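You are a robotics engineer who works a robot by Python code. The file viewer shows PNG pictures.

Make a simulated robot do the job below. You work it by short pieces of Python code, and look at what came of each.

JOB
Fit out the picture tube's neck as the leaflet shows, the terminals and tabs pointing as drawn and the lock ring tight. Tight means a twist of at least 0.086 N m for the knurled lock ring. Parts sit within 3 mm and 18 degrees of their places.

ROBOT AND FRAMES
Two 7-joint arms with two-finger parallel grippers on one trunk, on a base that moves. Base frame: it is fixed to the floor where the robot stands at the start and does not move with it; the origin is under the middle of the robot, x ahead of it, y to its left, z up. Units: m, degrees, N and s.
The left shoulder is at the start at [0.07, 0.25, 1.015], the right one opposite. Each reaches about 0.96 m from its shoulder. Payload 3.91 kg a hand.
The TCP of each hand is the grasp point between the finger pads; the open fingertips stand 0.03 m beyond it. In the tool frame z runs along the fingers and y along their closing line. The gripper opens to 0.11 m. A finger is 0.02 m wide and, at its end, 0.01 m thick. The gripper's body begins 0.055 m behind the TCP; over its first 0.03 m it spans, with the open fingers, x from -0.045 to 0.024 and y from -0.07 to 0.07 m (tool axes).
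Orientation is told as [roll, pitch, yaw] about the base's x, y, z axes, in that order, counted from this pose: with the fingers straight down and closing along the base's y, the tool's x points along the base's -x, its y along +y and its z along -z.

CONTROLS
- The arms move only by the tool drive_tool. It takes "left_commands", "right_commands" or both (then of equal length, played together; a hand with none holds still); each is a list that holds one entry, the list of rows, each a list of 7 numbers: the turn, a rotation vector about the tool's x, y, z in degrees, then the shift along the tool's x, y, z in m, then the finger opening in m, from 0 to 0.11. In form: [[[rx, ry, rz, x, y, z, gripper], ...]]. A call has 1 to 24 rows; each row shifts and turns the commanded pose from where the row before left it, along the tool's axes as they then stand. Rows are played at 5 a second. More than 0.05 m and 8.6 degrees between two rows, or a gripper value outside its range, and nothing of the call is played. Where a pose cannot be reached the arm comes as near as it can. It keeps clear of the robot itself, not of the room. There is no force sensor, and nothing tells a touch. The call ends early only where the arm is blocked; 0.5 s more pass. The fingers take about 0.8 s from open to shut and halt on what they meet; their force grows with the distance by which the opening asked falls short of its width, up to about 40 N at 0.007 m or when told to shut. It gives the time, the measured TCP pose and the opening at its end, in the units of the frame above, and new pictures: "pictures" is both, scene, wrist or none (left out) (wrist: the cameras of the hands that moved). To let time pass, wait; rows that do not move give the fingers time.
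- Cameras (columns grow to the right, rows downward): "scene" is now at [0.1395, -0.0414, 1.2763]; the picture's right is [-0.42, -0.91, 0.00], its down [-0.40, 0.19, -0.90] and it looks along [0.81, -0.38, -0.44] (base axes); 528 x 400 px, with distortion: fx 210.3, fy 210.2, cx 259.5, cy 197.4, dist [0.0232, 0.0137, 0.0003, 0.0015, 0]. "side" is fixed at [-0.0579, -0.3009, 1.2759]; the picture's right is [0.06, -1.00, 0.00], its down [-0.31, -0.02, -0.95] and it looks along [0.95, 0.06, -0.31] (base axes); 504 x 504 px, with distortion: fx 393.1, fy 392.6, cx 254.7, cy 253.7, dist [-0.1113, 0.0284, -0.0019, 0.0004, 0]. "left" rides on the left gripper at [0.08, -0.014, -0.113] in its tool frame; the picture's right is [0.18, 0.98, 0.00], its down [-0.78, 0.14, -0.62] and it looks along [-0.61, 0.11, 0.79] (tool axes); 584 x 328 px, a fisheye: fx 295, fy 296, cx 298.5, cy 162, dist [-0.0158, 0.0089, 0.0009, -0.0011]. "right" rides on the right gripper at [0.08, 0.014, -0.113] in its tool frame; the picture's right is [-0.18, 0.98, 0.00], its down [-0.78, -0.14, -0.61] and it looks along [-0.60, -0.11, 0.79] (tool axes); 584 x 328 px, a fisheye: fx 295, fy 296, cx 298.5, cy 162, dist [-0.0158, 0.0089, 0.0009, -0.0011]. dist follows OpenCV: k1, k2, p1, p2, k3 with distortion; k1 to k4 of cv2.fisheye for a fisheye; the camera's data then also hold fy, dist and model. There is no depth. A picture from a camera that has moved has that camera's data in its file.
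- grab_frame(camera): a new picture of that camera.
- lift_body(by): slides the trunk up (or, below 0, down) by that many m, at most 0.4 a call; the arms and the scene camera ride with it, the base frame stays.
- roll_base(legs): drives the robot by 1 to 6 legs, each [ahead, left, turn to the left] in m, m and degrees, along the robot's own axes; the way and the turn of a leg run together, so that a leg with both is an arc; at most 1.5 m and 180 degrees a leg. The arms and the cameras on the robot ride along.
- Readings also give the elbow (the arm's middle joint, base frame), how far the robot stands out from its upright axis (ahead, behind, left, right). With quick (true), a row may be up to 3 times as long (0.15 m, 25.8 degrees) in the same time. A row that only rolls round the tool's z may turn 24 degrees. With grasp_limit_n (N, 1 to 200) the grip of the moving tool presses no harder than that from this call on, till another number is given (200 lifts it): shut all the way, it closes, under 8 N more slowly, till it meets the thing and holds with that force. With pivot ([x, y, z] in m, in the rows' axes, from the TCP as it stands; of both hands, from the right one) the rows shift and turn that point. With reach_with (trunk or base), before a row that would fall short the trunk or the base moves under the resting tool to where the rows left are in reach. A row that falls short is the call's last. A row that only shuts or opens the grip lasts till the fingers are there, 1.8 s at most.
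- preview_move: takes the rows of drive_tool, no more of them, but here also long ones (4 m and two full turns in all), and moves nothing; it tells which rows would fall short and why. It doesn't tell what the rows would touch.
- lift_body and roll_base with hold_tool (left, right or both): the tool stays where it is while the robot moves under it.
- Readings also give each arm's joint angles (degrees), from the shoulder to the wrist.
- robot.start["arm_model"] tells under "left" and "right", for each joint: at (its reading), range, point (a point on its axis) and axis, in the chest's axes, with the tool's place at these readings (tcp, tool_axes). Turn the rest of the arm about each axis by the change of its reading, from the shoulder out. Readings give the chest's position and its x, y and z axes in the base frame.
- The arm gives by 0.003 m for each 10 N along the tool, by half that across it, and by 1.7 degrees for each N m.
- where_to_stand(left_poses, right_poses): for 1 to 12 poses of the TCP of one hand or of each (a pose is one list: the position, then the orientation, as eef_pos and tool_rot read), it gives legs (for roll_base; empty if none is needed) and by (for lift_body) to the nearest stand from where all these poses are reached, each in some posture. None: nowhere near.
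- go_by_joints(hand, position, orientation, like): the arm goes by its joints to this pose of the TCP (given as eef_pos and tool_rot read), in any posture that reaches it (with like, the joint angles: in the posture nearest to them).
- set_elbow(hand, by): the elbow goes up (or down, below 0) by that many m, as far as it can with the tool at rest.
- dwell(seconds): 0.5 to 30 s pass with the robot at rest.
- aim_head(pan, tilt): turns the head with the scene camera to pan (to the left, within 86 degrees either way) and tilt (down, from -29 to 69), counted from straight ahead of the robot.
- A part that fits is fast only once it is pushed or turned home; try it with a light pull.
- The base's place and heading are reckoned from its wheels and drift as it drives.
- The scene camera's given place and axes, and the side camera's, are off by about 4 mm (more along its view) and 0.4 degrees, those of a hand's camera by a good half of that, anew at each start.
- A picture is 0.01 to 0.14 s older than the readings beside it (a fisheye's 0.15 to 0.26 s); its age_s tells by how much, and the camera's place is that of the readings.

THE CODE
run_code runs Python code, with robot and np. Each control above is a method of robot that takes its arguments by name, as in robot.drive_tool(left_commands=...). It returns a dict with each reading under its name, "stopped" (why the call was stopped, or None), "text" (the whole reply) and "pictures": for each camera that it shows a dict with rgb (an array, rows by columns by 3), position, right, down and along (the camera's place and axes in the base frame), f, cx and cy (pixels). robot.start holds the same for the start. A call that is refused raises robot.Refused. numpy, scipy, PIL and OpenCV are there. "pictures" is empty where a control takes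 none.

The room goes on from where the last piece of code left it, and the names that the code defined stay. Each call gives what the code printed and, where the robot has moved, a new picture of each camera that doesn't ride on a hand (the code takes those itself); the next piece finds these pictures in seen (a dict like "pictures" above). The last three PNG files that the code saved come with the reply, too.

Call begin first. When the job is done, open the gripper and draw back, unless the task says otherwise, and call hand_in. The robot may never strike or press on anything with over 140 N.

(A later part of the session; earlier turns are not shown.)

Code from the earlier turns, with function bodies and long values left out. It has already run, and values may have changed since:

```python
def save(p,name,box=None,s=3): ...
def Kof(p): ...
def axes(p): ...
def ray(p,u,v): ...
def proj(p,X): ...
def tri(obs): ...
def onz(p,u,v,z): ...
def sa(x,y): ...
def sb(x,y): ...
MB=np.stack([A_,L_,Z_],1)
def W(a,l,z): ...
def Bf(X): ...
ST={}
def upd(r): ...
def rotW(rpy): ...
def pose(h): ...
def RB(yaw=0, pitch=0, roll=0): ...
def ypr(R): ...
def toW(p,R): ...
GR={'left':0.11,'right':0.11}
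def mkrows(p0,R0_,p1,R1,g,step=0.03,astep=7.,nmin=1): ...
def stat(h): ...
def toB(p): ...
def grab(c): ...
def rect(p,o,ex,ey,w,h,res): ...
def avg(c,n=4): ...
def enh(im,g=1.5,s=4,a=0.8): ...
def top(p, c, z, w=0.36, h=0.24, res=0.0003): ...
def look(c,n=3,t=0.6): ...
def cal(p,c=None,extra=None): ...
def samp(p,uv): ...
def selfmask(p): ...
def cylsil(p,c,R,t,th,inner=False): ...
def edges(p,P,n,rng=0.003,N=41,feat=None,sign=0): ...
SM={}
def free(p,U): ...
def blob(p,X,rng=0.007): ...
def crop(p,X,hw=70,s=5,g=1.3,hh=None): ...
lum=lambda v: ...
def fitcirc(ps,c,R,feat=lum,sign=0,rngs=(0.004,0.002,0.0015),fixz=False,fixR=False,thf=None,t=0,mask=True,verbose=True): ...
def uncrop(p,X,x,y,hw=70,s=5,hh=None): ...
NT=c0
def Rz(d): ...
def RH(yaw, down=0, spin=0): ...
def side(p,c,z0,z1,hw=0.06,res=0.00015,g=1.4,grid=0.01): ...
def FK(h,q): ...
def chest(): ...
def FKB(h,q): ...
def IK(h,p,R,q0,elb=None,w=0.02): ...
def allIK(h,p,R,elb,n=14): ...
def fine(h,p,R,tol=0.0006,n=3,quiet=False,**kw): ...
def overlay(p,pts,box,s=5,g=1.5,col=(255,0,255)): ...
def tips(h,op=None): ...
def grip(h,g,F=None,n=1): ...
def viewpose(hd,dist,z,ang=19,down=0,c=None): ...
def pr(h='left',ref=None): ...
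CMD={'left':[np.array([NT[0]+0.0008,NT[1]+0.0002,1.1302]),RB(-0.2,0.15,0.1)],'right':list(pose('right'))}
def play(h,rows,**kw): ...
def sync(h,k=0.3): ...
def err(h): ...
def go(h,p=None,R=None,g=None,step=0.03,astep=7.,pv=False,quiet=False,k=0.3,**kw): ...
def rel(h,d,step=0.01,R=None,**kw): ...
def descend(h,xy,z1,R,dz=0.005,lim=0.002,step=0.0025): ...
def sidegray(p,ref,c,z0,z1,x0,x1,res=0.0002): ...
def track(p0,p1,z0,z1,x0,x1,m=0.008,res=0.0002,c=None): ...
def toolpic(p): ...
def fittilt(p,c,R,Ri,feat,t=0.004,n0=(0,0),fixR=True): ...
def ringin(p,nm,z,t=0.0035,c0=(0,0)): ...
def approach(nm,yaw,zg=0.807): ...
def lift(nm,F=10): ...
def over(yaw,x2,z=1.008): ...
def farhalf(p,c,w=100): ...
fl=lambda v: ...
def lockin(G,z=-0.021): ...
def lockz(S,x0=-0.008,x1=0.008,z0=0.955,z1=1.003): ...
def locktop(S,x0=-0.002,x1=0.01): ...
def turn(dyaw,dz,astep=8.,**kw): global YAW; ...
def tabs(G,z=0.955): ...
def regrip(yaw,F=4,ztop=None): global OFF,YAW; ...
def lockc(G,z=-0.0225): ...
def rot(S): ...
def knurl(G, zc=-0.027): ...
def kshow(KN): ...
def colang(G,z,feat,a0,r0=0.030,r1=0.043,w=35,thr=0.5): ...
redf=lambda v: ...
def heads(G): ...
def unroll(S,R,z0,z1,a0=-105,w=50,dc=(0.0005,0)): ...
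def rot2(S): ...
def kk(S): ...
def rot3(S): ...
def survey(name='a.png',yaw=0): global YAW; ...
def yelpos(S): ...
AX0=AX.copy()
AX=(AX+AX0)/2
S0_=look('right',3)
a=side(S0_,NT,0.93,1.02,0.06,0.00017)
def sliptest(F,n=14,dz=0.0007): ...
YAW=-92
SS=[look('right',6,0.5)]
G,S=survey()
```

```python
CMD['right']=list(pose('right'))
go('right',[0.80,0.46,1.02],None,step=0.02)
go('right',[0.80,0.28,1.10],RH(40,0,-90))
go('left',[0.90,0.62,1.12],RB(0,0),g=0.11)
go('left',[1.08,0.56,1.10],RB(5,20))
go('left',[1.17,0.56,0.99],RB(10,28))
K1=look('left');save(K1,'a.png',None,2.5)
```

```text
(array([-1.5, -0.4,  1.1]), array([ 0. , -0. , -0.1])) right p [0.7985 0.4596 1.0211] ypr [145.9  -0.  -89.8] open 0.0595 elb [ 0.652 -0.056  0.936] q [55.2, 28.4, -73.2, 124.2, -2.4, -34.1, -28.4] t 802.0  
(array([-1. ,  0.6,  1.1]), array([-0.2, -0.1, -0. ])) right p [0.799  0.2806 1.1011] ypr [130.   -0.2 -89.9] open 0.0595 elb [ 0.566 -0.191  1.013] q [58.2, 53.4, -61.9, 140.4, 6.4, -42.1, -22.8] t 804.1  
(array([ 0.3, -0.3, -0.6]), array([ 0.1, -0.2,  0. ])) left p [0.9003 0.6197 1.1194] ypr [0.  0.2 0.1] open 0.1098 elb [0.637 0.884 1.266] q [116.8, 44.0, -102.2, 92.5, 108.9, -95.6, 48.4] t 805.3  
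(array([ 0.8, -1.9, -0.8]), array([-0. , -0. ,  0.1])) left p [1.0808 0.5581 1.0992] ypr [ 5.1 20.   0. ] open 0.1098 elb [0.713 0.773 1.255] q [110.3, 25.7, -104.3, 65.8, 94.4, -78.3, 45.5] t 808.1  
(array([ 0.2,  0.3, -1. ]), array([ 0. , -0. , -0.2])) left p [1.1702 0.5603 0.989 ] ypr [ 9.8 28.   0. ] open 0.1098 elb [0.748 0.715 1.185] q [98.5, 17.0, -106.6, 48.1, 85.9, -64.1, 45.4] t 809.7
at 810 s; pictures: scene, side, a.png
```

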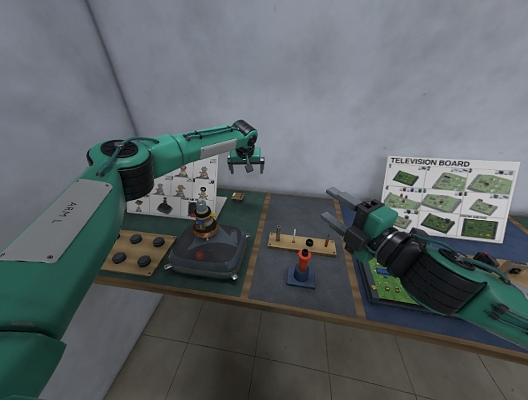

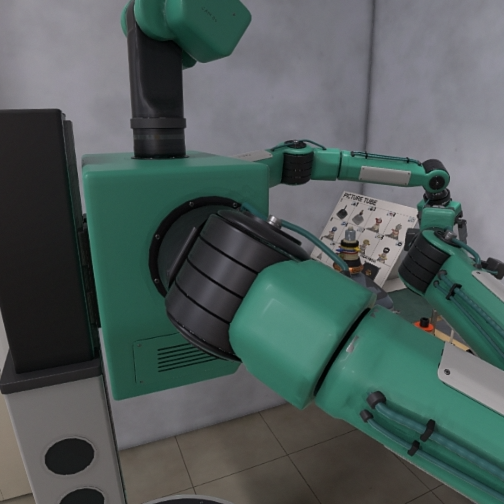

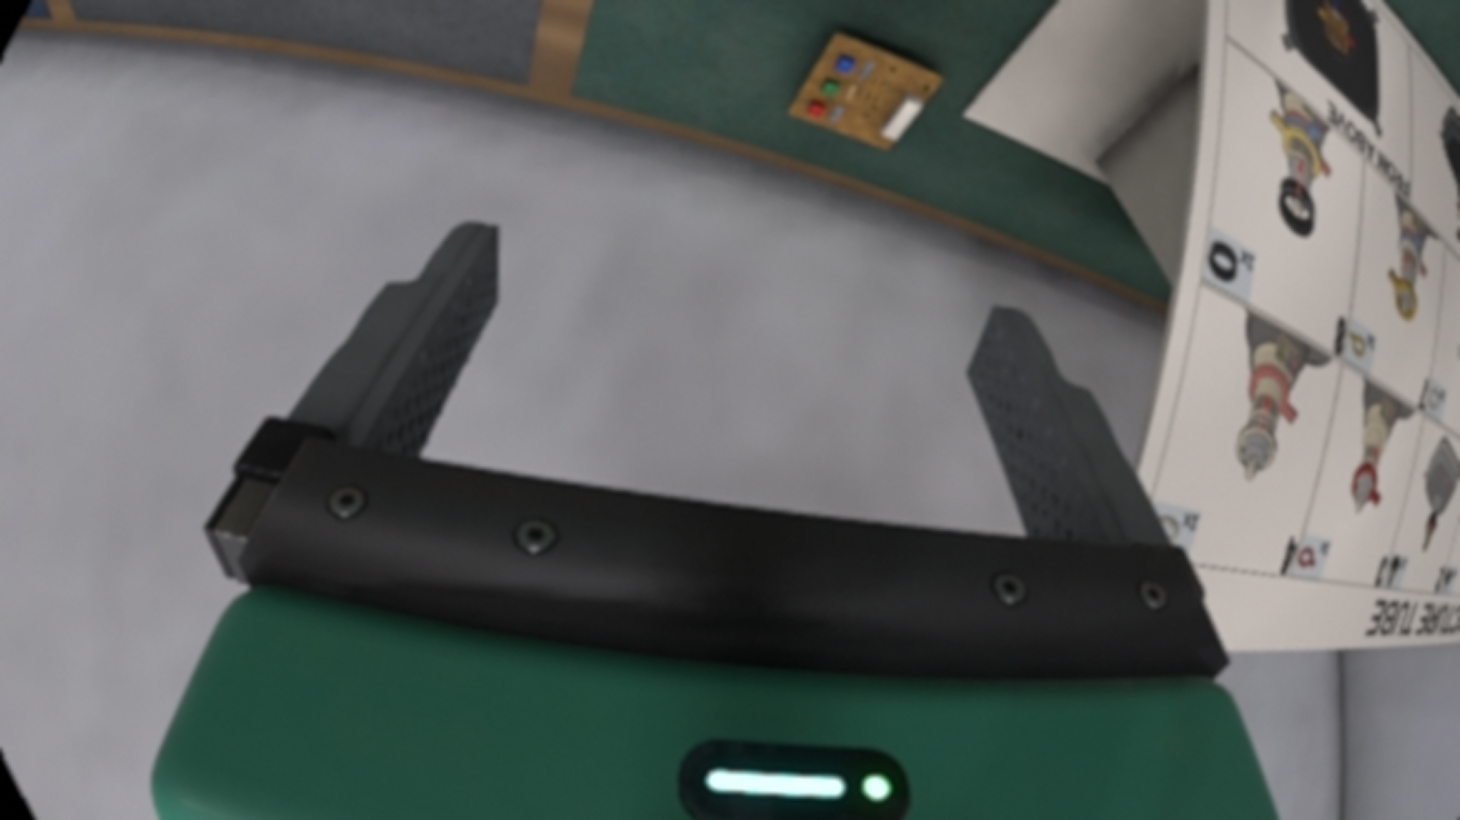

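```python
go('left',[1.19,0.52,0.88],RB(30,35))
K2=look('left');save(K2,'a.png',None,2.5)
XK=[1.28,0.64,0.772]
save(np.hstack([crop(K1,XK,55,6,1.6),crop(K2,XK,55,6,1.6)]),'b.png',None,1)
save(np.hstack([enh(top(cal(p),XK,0.772,0.2,0.2,0.0003),1.5,4) for p in(K1,K2)]),'c.png',None,1)
```

```text
(array([ 3.8,  1.9, -1.2]), array([ 0.1, -0.1,  0. ])) left p [1.1938 0.5219 0.8788] ypr [30.  35.1 -0. ] open 0.1098 elb [0.761 0.611 1.114] q [87.5, 1.8, -112.2, 28.7, 75.3, -60.5, 68.7] t 812.1
at 813 s; pictures: scene, side, a.png, b.png, c.png
```

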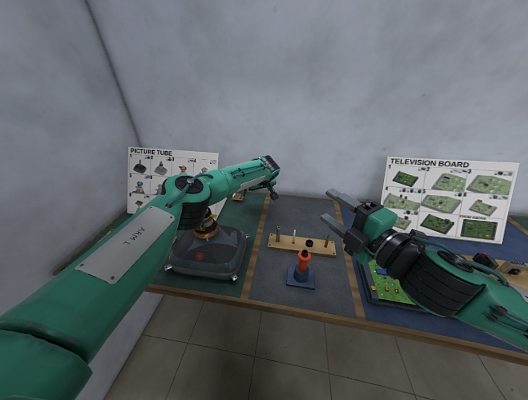

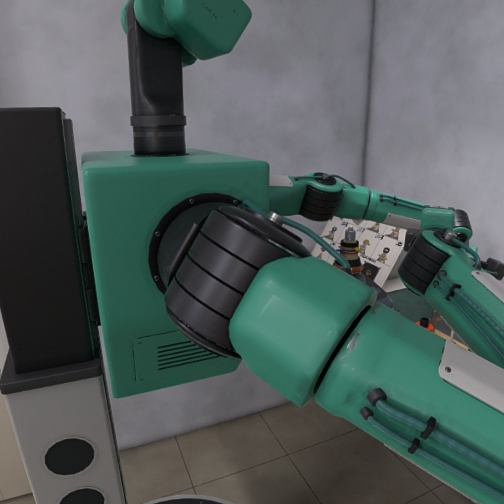

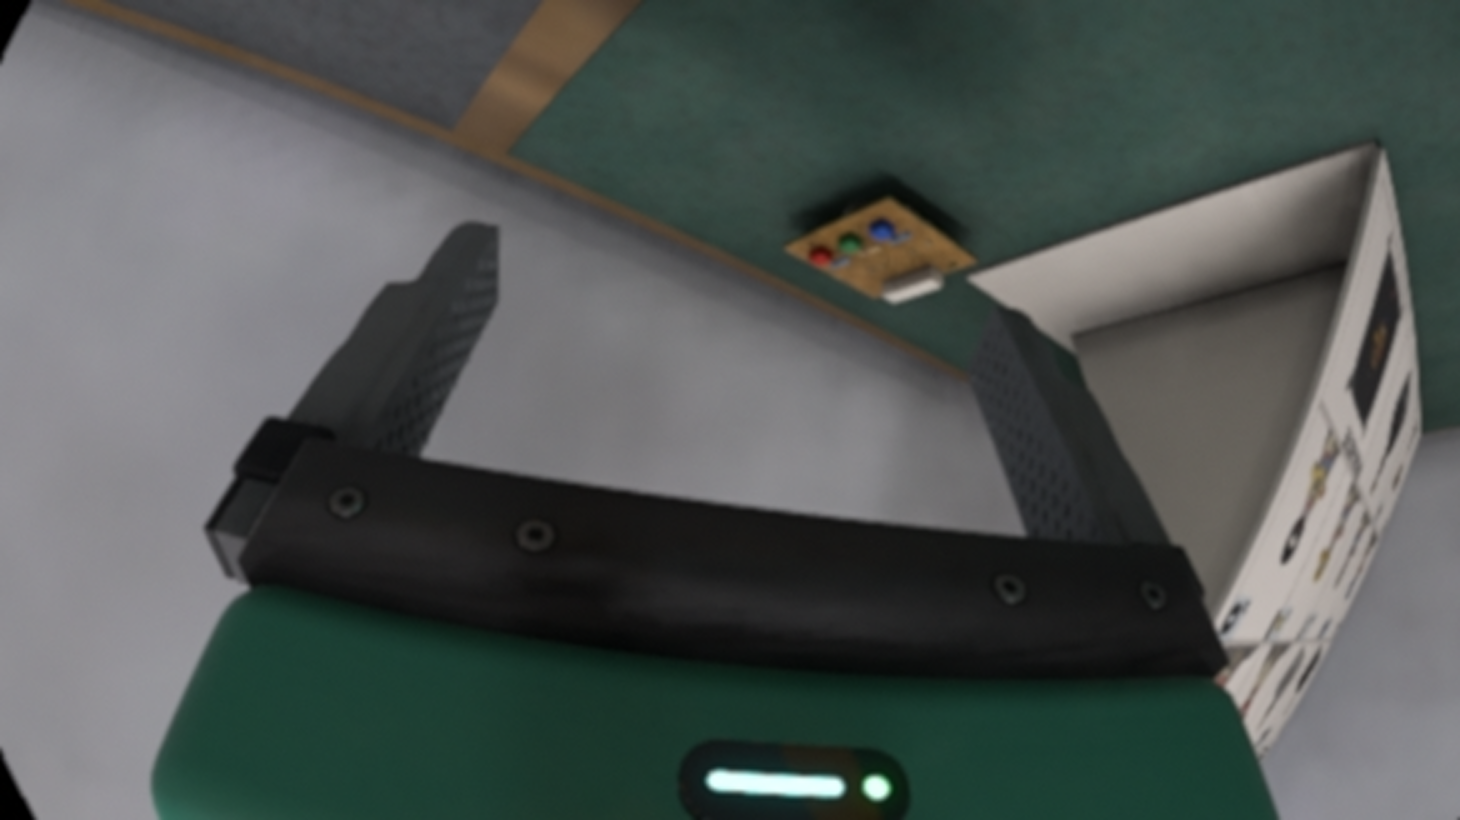

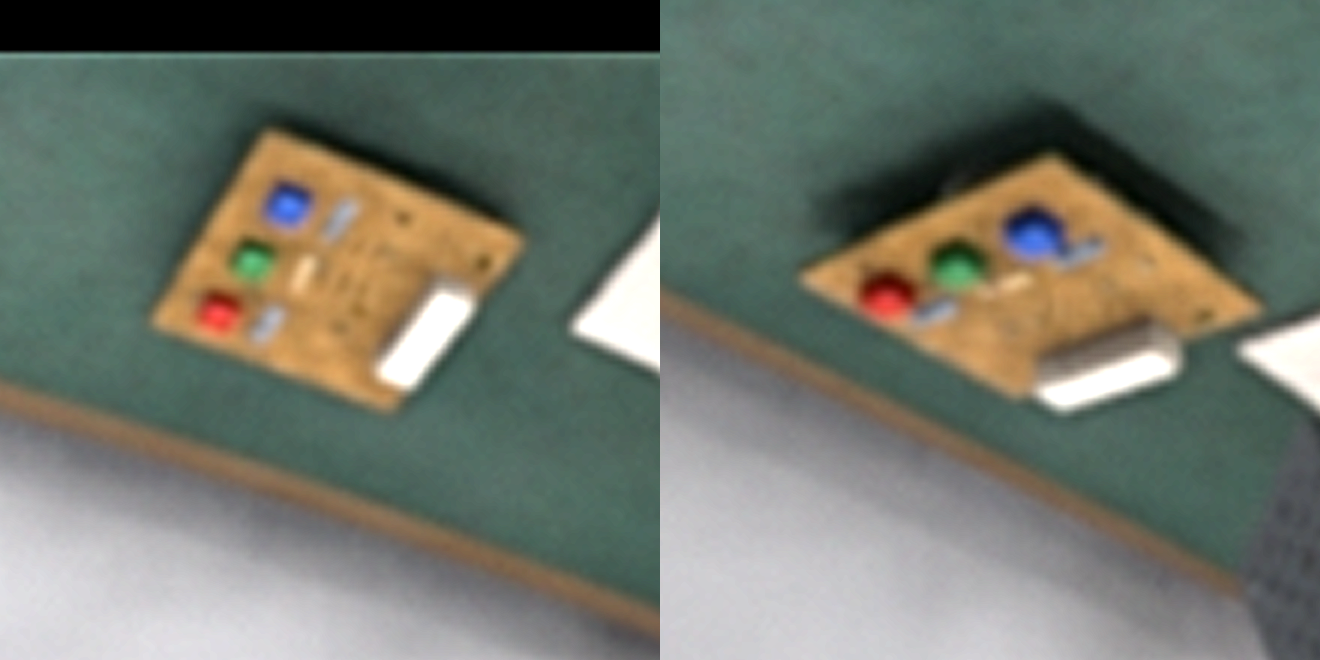

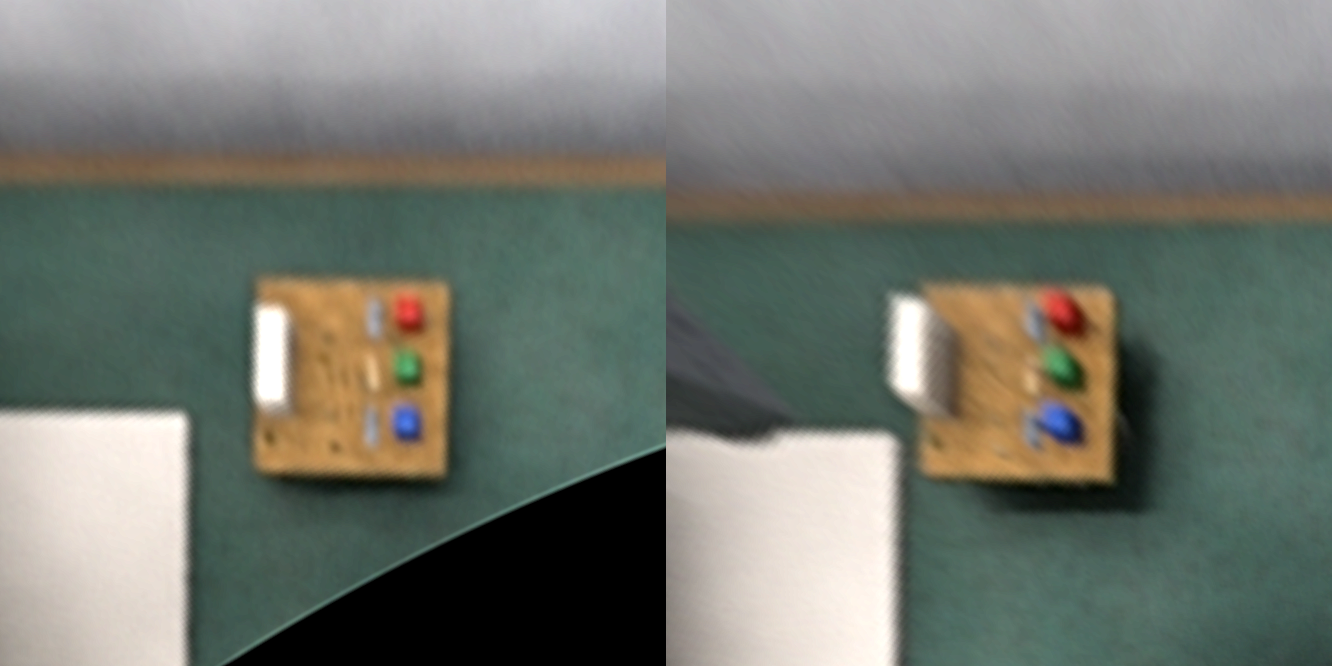

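```python
KC=[]
for a,b in [((268,126),(1051-660,152)),((527,241),(1268-660,309)),((148,322),(799-660,277))]:
    X,e=tri([uncrop(K1,XK,*a,55,6),uncrop(K2,XK,*b,55,6)]);print(X,e);KC.append(X)
print('foot corner',tri([(cal(K1),963/2.5,117/2.5),(cal(K2),967/2.5,277/2.5)]))
print('mat corner',tri([(cal(K1),573/2.5,96/2.5),(cal(K2),507/2.5,152/2.5)]))
print('leaflet BR',onz(cal(K2),1378/2.5,143/2.5,0.756))
go('left',[1.15,0.55,1.05],RB(10,25))
go('left',[0.90,0.55,1.18],RB(0,0))
go('left',[0.86,0.42,1.31],RB(0,0))
ch0=(ST['chest position'],ST['chest axes'])
def setchest(a,l,hd,z):
    ST['chest position']=list(W(a,l,z));ST['chest axes']=(MB@Rz(hd)).T.tolist()
setchest(0.48,0.48,25,1.135)
for elb in(1.05,1.15):
    print('pick',elb);allIK('right',[1.266,0.626,0.795],RB(90,22),elb)
print('park');allIK('right',[1.08,0.40,1.12],RB(70,22),1.2)
print(FKB('left',ST['left_joint angles']))
ST['chest position'],ST['chest axes']=ch0
print(ST['right_joint angles'])
```

```text
[1.2367 0.6067 0.7712] [0.0004, 0.0004]
[1.2384 0.6641 0.7717] [0.001, 0.001]
[1.292  0.6048 0.7734] [0.001, 0.001]
foot corner (array([1.2657, 0.6939, 0.7579]), [0.0014, 0.0014])
mat corner (array([1.3431, 0.499 , 0.7519]), [0.0006, 0.0006])
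leaflet BR [1.0705 0.6981 0.756 ]
(array([-1.2, -0.4, -1.9]), array([ 0.1,  0.1, -0.2])) left p [1.1488 0.5496 1.0481] ypr [ 9.8 24.9  0.1] open 0.1098 elb [0.741 0.719 1.22 ] q [104.1, 17.2, -106.2, 50.3, 90.4, -71.2, 44.9] t 814.4  
(array([-1.2,  0.6, -0.4]), array([ 0.1, -0.3, -0.1])) left p [0.8988 0.5506 1.1796] ypr [-0.1  0.3  0.1] open 0.1098 elb [0.663 0.832 1.299] q [119.8, 35.0, -98.3, 87.1, 113.5, -99.9, 53.3] t 817.0  
(array([-0.1,  0.7,  0.6]), array([0.1, 0. , 0. ])) left p [0.8599 0.4207 1.3106] ypr [ 0.  -0.   0.1] open 0.1098 elb [0.661 0.708 1.386] q [130.6, 16.6, -96.7, 71.6, 125.6, -106.7, 59.0] t 819.0  
pick 1.05
   [ 76.  28. -90.  56.  98. -61. -41.] [1.036 0.275 1.05 ]
   [ 76.  28. -90.  56. -82.  61. 139.] [1.036 0.275 1.05 ]
pick 1.15
   [  94.   22. -132.   56.  139.  -44.  -53.] [1.044 0.318 1.15 ]
   [  94.   22. -132.   56.  -41.   44.  127.] [1.044 0.318 1.15 ]
   [ 94. -19. 132.  57.  86.  63.  75.] [0.942 0.552 1.15 ]
park
   [-64. 109.  85. 116. 106. -82.   1.] [0.923 0.001 1.2  ]
   [116.  71. -95. 116. 106. -82.   1.] [0.923 0.001 1.2  ]
(array([0.9656, 0.7704, 1.3164]), array([[-0.8988, -0.4382,  0.0071],
       [-0.4383,  0.8989,  0.0039],
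       [-0.0081,  0.0004, -1.    ]]), array([[0.466 , 0.6674, 1.1353],
       [0.434 , 0.7359, 1.1352],
       [0.4984, 0.8039, 1.2103],
       [0.6619, 0.9477, 1.3875],
       [0.7627, 0.9012, 1.4332],
       [0.9642, 0.7696, 1.5064],
       [0.9647, 0.7698, 1.4514]]))
[58.5, 53.4, -62.3, 140.4, 5.6, -42.2, -22.1]
at 819 s; pictures: scene, side
```

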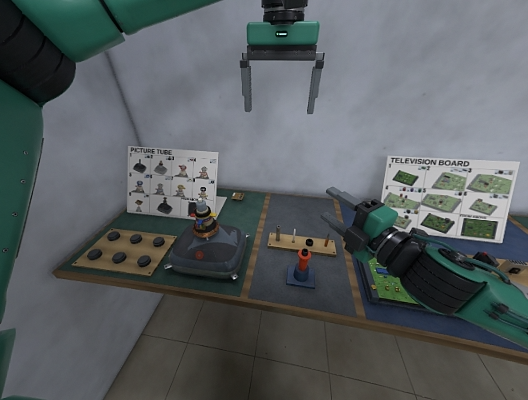

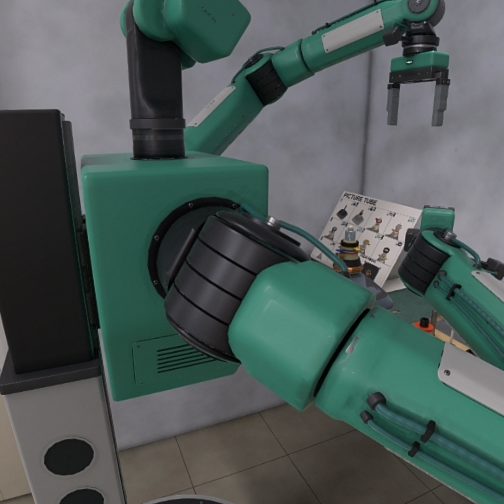

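```python
go('right',[0.80,0.10,1.16],RH(35,15,-90),g=0.085)
go('right',[0.80,0.04,1.13],RB(44,22),pv=True,astep=8)
go('right',[0.80,0.04,1.13],RB(44,22),astep=8)
ch0=(ST['chest position'],ST['chest axes'])
setchest(0.48,0.48,25,1.135)
for h in('left','right'):
    t,R,pts=FKB(h,ST[h+'_joint angles']);print(h,t,ypr(R),pts[3],pts[5])
ST['chest position'],ST['chest axes']=ch0
print(ST['stands out'])
```

```text
(array([-1.3, -1.1, -0.6]), array([ 0.1, -0.2,  0.2])) right p [0.7987 0.0989 1.1594] ypr [125.2  -0.  -75.2] open 0.0855 elb [ 0.404 -0.276  1.134] q [80.3, 84.7, -64.9, 135.9, 68.9, -30.3, -57.8] t 821.4  
13 every row is in reach
(array([ 0.5, -0.4, -0.6]), array([ 0.3,  0.1, -0.1])) right p [0.8005 0.0396 1.1294] ypr [43.8 22.1  0.3] open 0.0855 elb [ 0.509 -0.246  1.149] q [90.7, 68.9, -63.3, 115.5, 101.1, -92.3, 4.2] t 824.5  
left [0.9654 0.7694 1.3105] [25.9303  0.4719 -0.0295] [0.6619 0.95   1.3856] [0.964  0.7687 1.5005]
right [1.0792 0.4031 1.1294] [69.9108 22.2402 -0.1779] [0.9458 0.0182 1.1479] [1.054  0.3358 1.3053]
[0.624, 0.29, 0.423, 0.699]
at 824 s; pictures: scene, side
```

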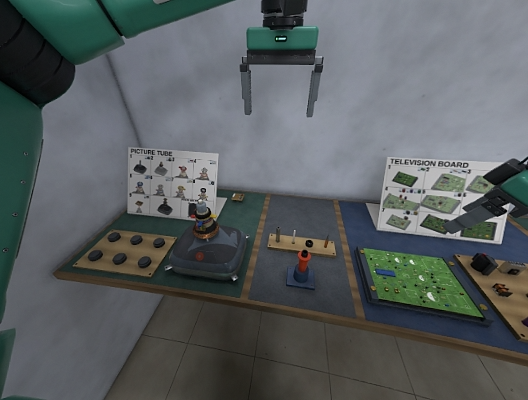

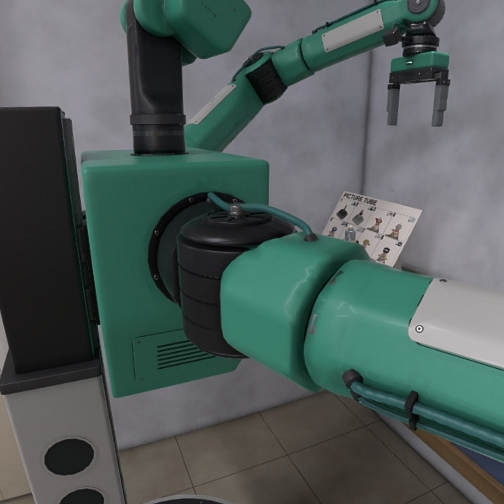

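```python
BASE0=list(ST['robot x, y, heading'])
def baseB():
    x,y,h=ST['robot x, y, heading'];return Bf([x,y,0])[:2],h+62.5
def baseto(a,l,hd):
    b,h=baseB()
    if abs(hd-h)>0.7: upd(robot.roll_base(legs=[[0,0,float(hd-h)]]))
    b,h=baseB();d=Rz(-h)@np.array([a-b[0],l-b[1],0])
    upd(robot.roll_base(legs=[[float(d[0]),float(d[1]),0]]));print(baseB(),ST['stopped'])
    upd(robot.dwell(seconds=0.8))
    for h in('left','right'): CMD[h]=list(pose(h));stat(h)
baseto(0.48,0.48,25)
upd(robot.aim_head(pan=-18,tilt=38))
```

```text
(array([0.4811, 0.4829]), 25.9) None
left p [0.9718 0.7808 1.3108] ypr [26.9  0.1  0.2] open 0.1098 elb [0.659 0.957 1.388] q [130.3, 16.9, -96.7, 72.6, 125.5, -106.1, 59.5] t 829.1  
right p [1.0917 0.4172 1.1286] ypr [70.8 22.  -0. ] open 0.0855 elb [0.963 0.029 1.152] q [90.8, 68.9, -63.3, 115.5, 101.0, -92.4, 4.1] t 829.1
at 830 s; pictures: scene, side
```

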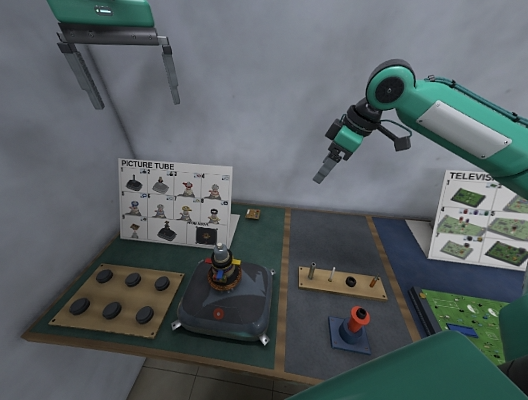

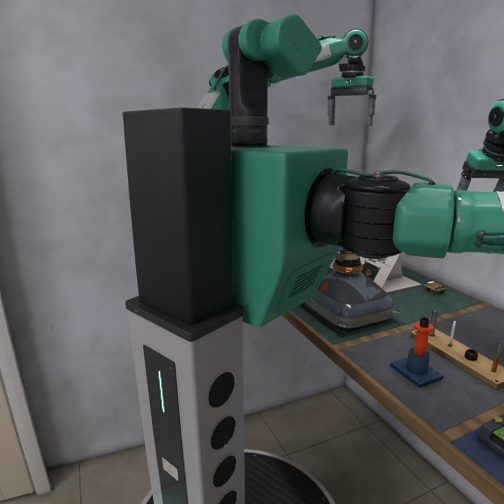

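```python
SM['right']=np.zeros((328,584),np.uint8)
go('right',[1.19,0.50,0.97],RB(80,20))
K3=look('right')
go('right',[1.23,0.57,0.87],RB(90,20))
K4=look('right');save(K4,'a.png',None,2.5)
XK=[1.265,0.635,0.772]
save(np.hstack([enh(top(cal(p),XK,0.772,0.2,0.2,0.0003),1.5,4) for p in(K3,K4)]),'c.png',None,1)
```

```text
(array([1.3, 1.1, 1.2]), array([0. , 0.2, 0.1])) right p [1.1913 0.5011 0.9712] ypr [80.  20.   0.2] open 0.0855 elb [1.011 0.108 1.091] q [78.5, 55.0, -72.0, 97.1, 89.1, -79.8, -13.6] t 832.9  
(array([-0.6,  3. , -0.1]), array([ 0.1, -0.2,  0.2])) right p [1.2294 0.573  0.8699] ypr [90.3 20.1 -0.2] open 0.0855 elb [1.033 0.187 1.051] q [72.8, 42.5, -75.3, 80.3, 86.4, -72.7, -29.5] t 835.1
at 836 s; pictures: scene, side, a.png, c.png
```

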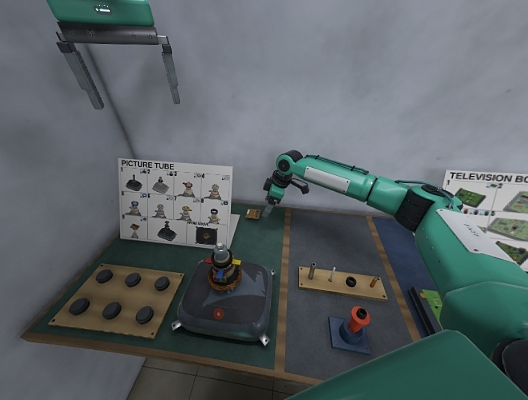

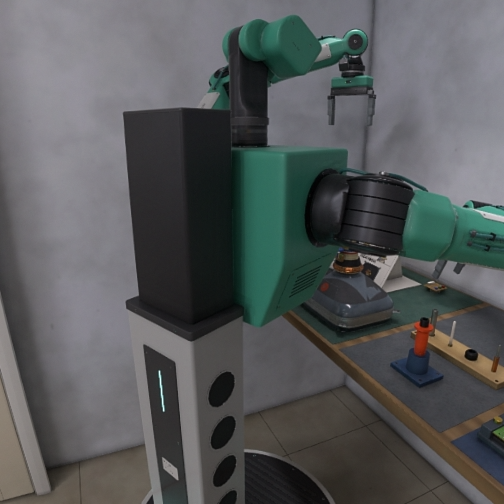

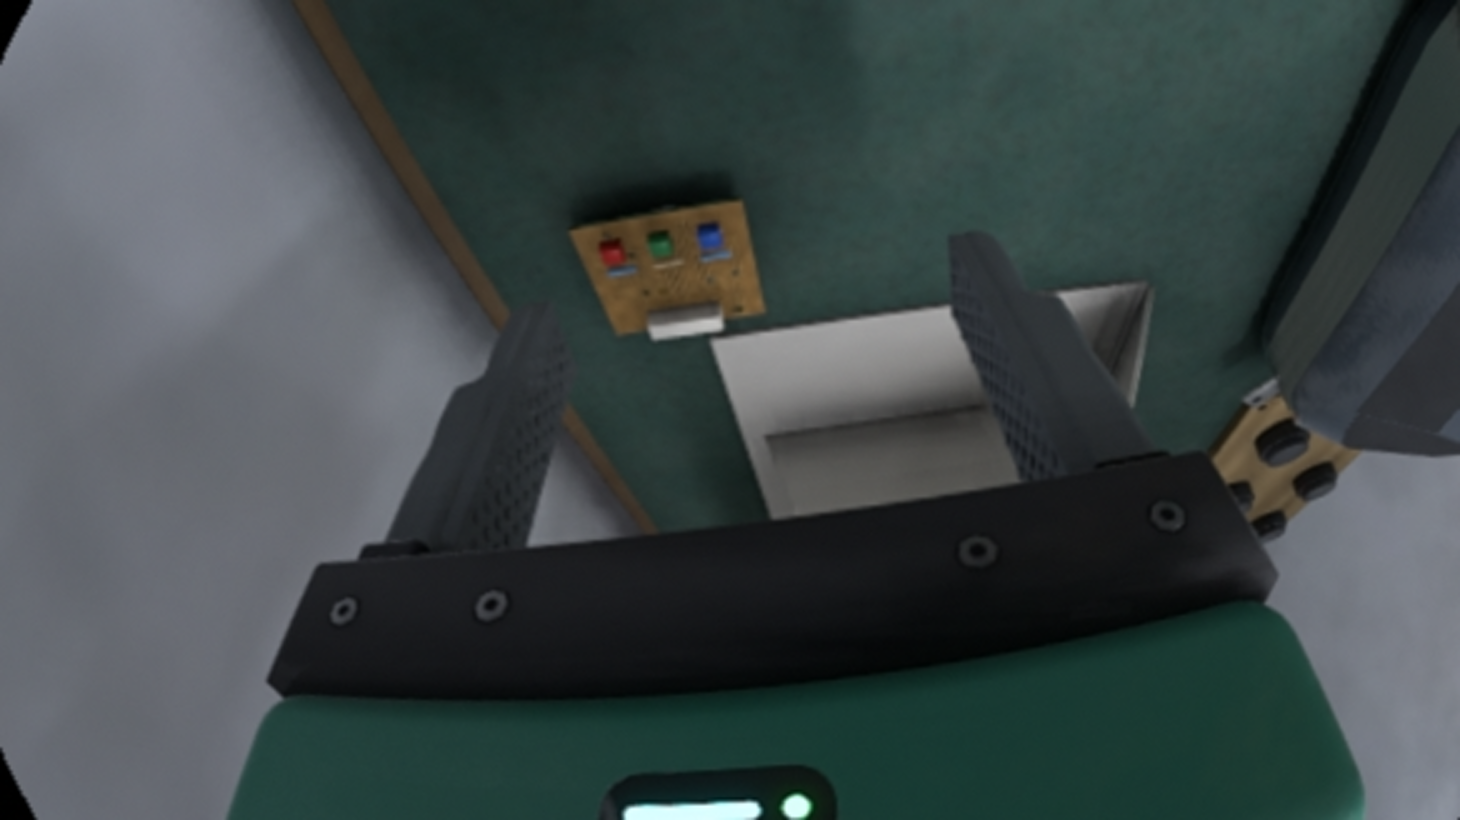

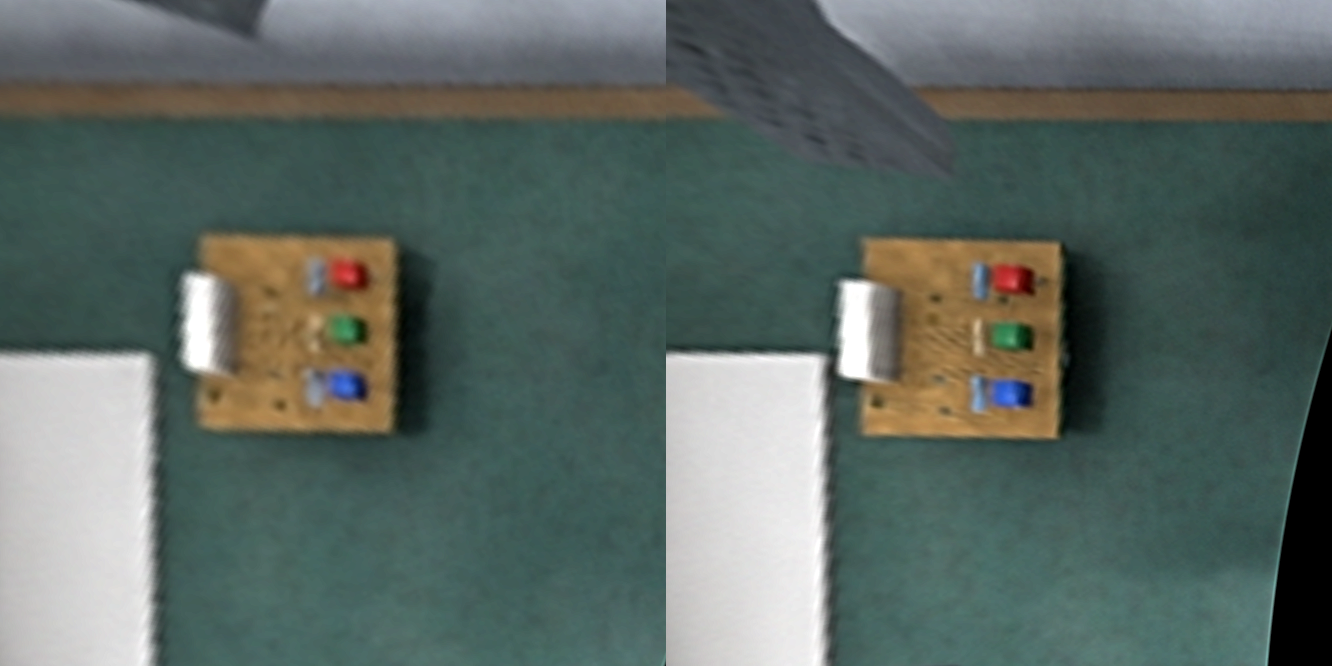

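```python
Rk=RB(89.3,20);Pk=np.array([1.2636,0.646,0.771])-0.0225*Rk[:,2]
go('right',Pk-0.045*Rk[:,2],Rk,g=0.078,step=0.015)
K5=look('right');a=enh(top(cal(K5),XK,0.772,0.14,0.14,0.0002),1.5,5)
go('right',Pk,Rk,step=0.006,k=0)
K6=look('right');save(np.hstack([a,enh(top(cal(K6),XK,0.772,0.14,0.14,0.0002),1.5,5)]),'a.png',None,1)
save(overlay(K6,tips('right'),(170,20,440,220),4,1.6),'b.png',None,1)
```

```text
(array([ 2. , -1.8, -0.7]), array([ 0.2,  0.2, -0.1])) right p [1.2653 0.6211 0.8337] ypr [89.1 20.2  0.2] open 0.0784 elb [1.042 0.26  1.033] q [71.9, 32.3, -75.2, 64.8, 85.5, -70.9, -34.5] t 837.8  
(array([-0.6, -0.3,  1.5]), array([ 0.1,  0.2, -0.1])) right p [1.2629 0.638  0.7936] ypr [89.1 20.1  0.2] open 0.0784 elb [1.036 0.275 1.021] q [69.6, 29.1, -76.5, 60.4, 84.7, -67.3, -36.1] t 840.5
at 841 s; pictures: scene, side, a.png, b.png
```

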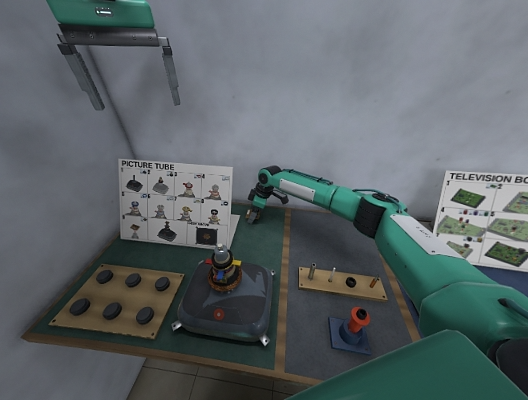

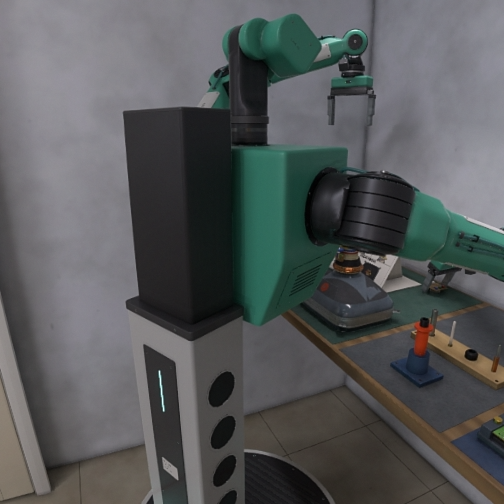

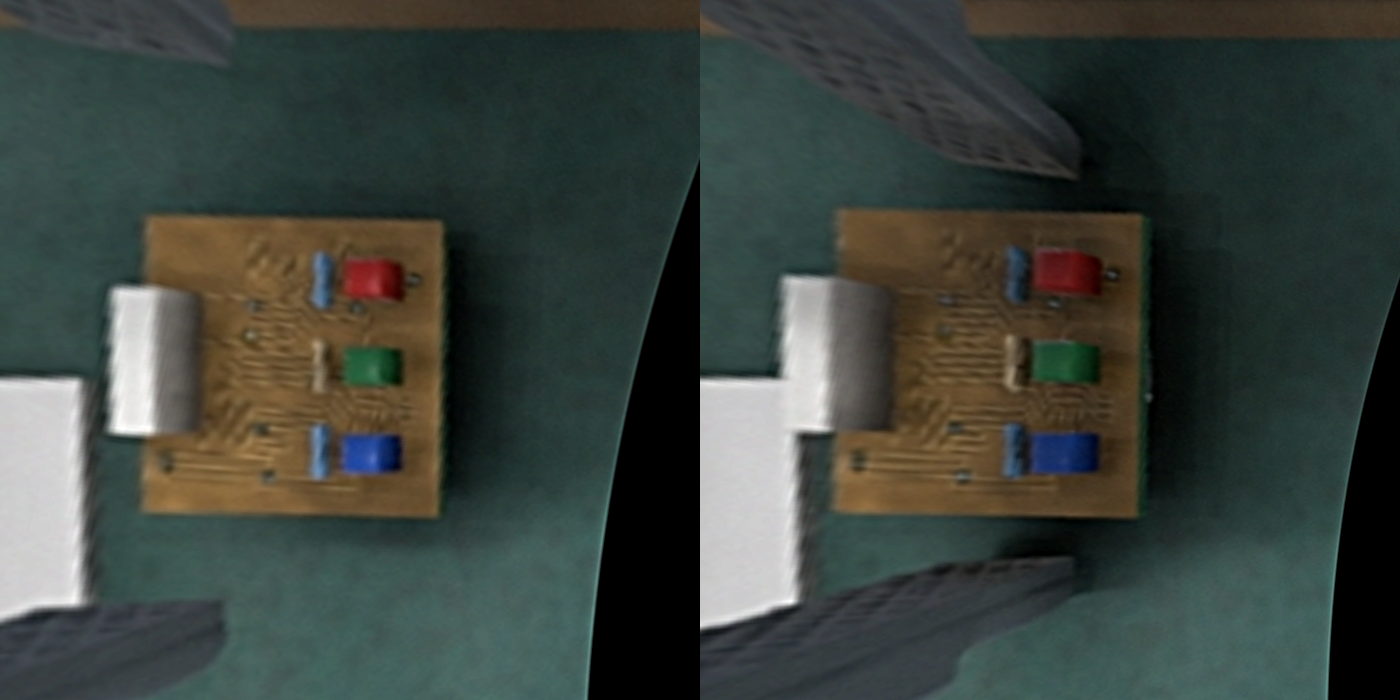

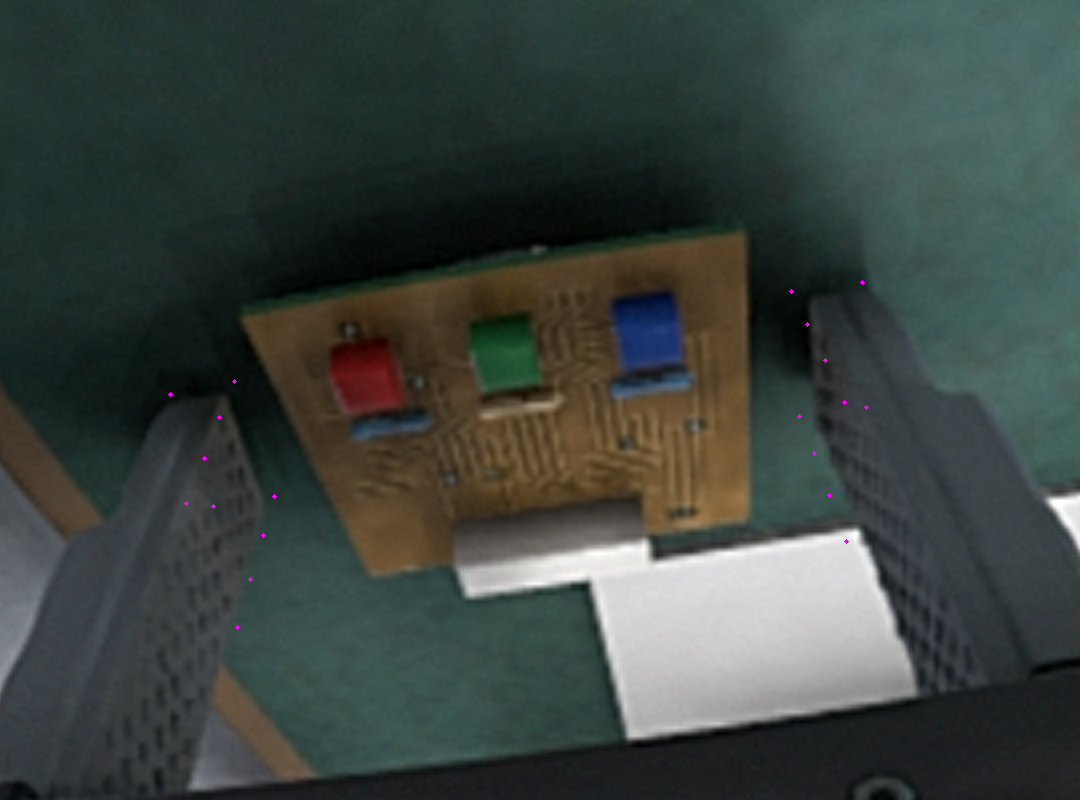

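```python
grip('right',0.0,8)
K7=look('right')
rel('right',[0,0,0.012],step=0.003);rel('right',[0,-0.01,0.03],step=0.008);K8=look('right');stat('right')
save(np.hstack([overlay(p,[],(190,40,420,200),3,1.6) for p in(K7,K8)]),'a.png',None,1)
```

```text
right p [1.264  0.6378 0.7942] ypr [89.  19.7  0.2] open 0.0553 elb [1.036 0.276 1.019] q [69.7, 29.0, -76.6, 60.2, 84.5, -67.6, -36.0] t 843.5  
right p [1.2639 0.6278 0.8339] ypr [89.  19.7  0.2] open 0.0553 elb [1.04  0.26  1.032] q [72.3, 31.7, -75.1, 64.7, 85.0, -71.6, -33.8] t 847.7
at 848 s; pictures: scene, side, a.png
```

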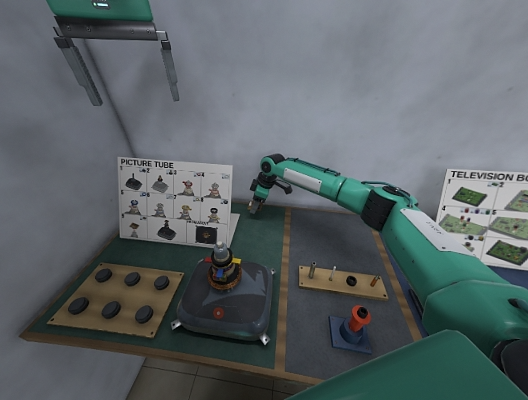

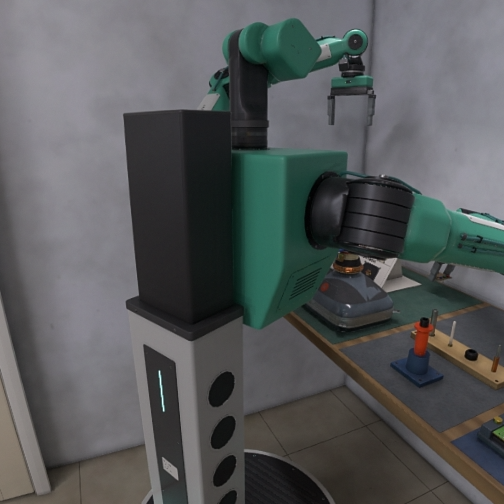

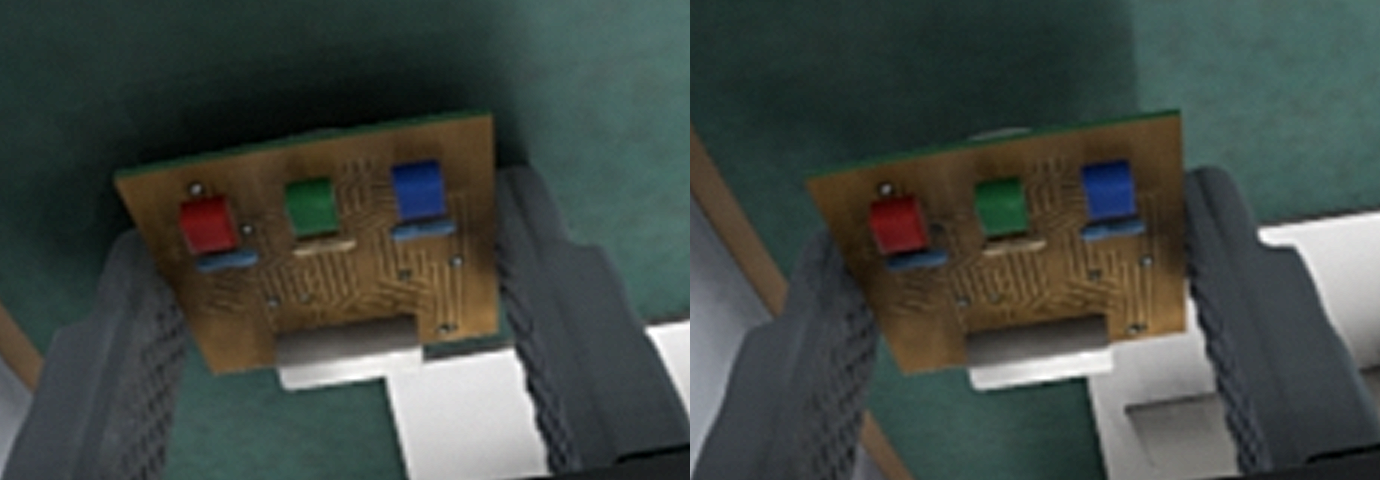

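```python
ZK=Pk[2]
go('right',[1.21,0.53,0.93],RB(85,20),step=0.02)
go('right',[1.10,0.41,1.10],RB(70,20),step=0.02)
b,h=baseB();d=Rz(-h)@np.array([0.287-b[0],0.375-b[1],0])
upd(robot.roll_base(legs=[[float(d[0]),float(d[1]),0]]));print(baseB(),ST['stopped'])
upd(robot.roll_base(legs=[[0,0,float(-1-baseB()[1])]]));print(baseB(),ST['stopped'])
upd(robot.aim_head(pan=5,tilt=35))
for h in('left','right'): CMD[h]=list(pose(h));stat(h)
K9=look('right');save(K9,'a.png',None,2)
```

```text
(array([-1.3, -0.9, -0.7]), array([-0.1,  0. ,  0.2])) right p [1.2087 0.5291 0.9293] ypr [85.2 19.9 -0. ] open 0.0553 elb [1.022 0.139 1.071] q [75.7, 50.1, -72.3, 90.7, 87.7, -77.9, -21.0] t 849.8  
(array([-0.8,  0.1,  1.5]), array([0. , 0.1, 0. ])) right p [1.0992 0.4101 1.1015] ypr [70.  20.   0.1] open 0.0553 elb [0.964 0.027 1.135] q [85.5, 69.2, -61.1, 115.6, 98.3, -92.9, 3.6] t 853.3  
(array([0.2915, 0.3725]), 25.9) None
(array([0.2883, 0.3715]), -1.1000000000000014) None
left p [0.8598 0.4199 1.3106] ypr [-0.   0.1  0.1] open 0.1098 elb [0.661 0.716 1.385] q [130.5, 16.9, -96.7, 72.5, 125.6, -106.2, 59.4] t 858.8  
right p [0.8042 0.0305 1.1012] ypr [43.1 19.9  0. ] open 0.0553 elb [ 0.506 -0.245  1.135] q [85.5, 69.2, -61.1, 115.6, 98.3, -92.9, 3.5] t 858.8
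at 859 s; pictures: scene, side, a.png
```

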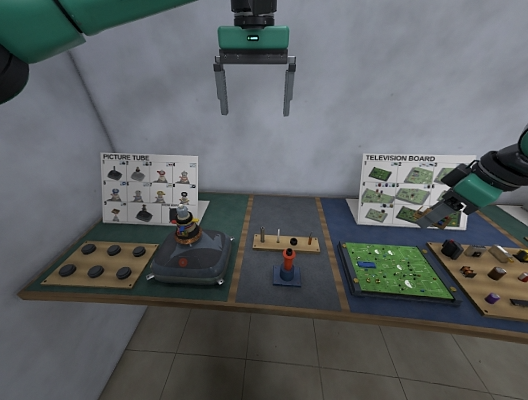

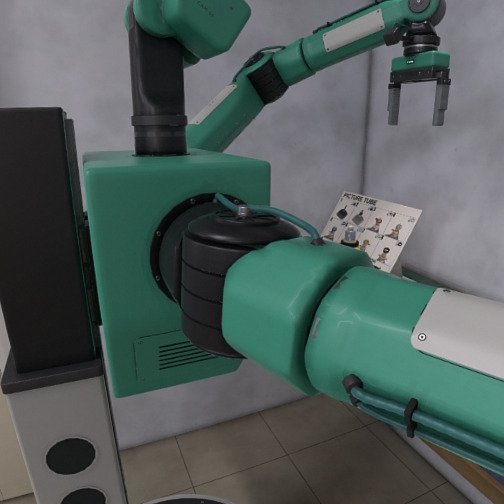

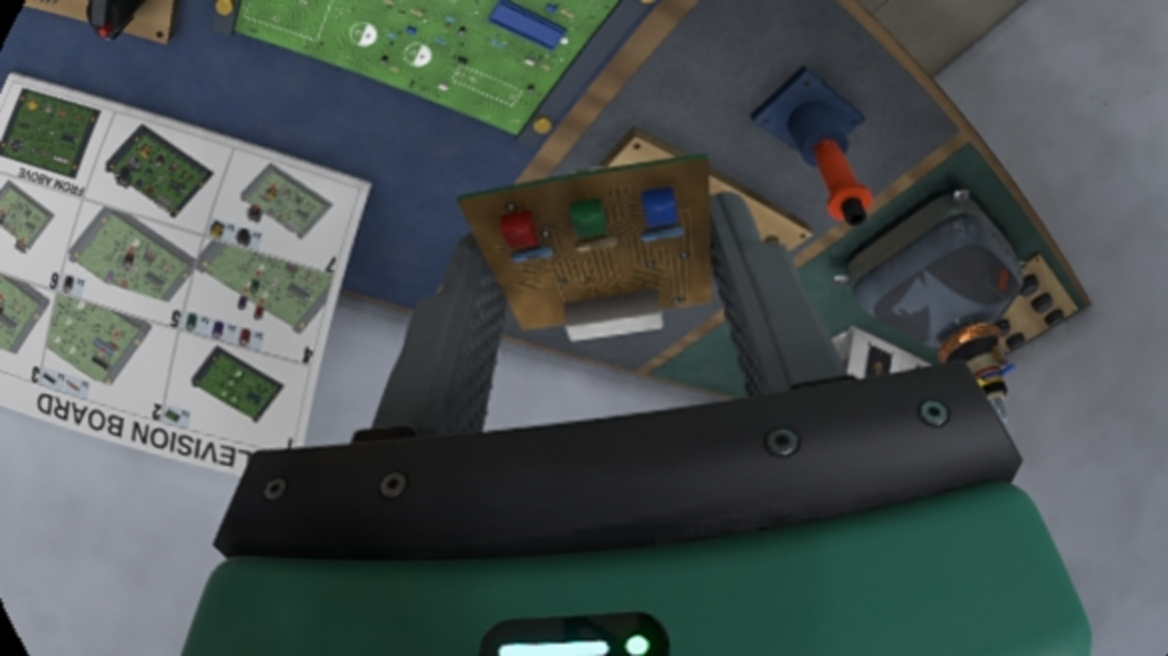

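```python
s=grab('scene')
for n,uv in [('mat front right',(343,309)),('mat front left',(235,302)),('tool base FR',(301,286)),('tv frame',(349,295)),('rack FR',(319,253))]: print(n,onz(s,*uv,0.757))
Rk=RB(30,20);Pk=np.array([0.835,0.185,0.771])-0.0225*Rk[:,2]
go('right',Pk+[0,0,0.15],Rk,step=0.025)
go('right',Pk+[0,0,0.03],Rk,step=0.015)
K=look('right');save(K,'a.png',None,2)
```

```text
mat front right [0.7716 0.1579 0.757 ]
mat front left [0.7684 0.4773 0.757 ]
tool base FR [0.8352 0.2732 0.757 ]
tv frame [0.8165 0.1283 0.757 ]
rack FR [0.9754 0.1933 0.757 ]
(array([ 0.8, -1.9,  0.5]), array([ 0. ,  0.1, -0.1])) right p [0.8292 0.1793 0.9426] ypr [29.9 19.9  0.1] open 0.0553 elb [ 0.606 -0.178  1.071] q [73.9, 51.3, -73.2, 121.1, 71.4, -82.5, 36.8] t 862.2  
(array([-0.2,  0. ,  0.4]), array([ 0. ,  0.1, -0.1])) right p [0.8281 0.1812 0.8225] ypr [29.9 19.9  0.1] open 0.0553 elb [ 0.589 -0.176  1.02 ] q [63.3, 50.5, -79.5, 117.2, 58.5, -72.0, 36.5] t 864.4
at 865 s; pictures: scene, side, a.png
```

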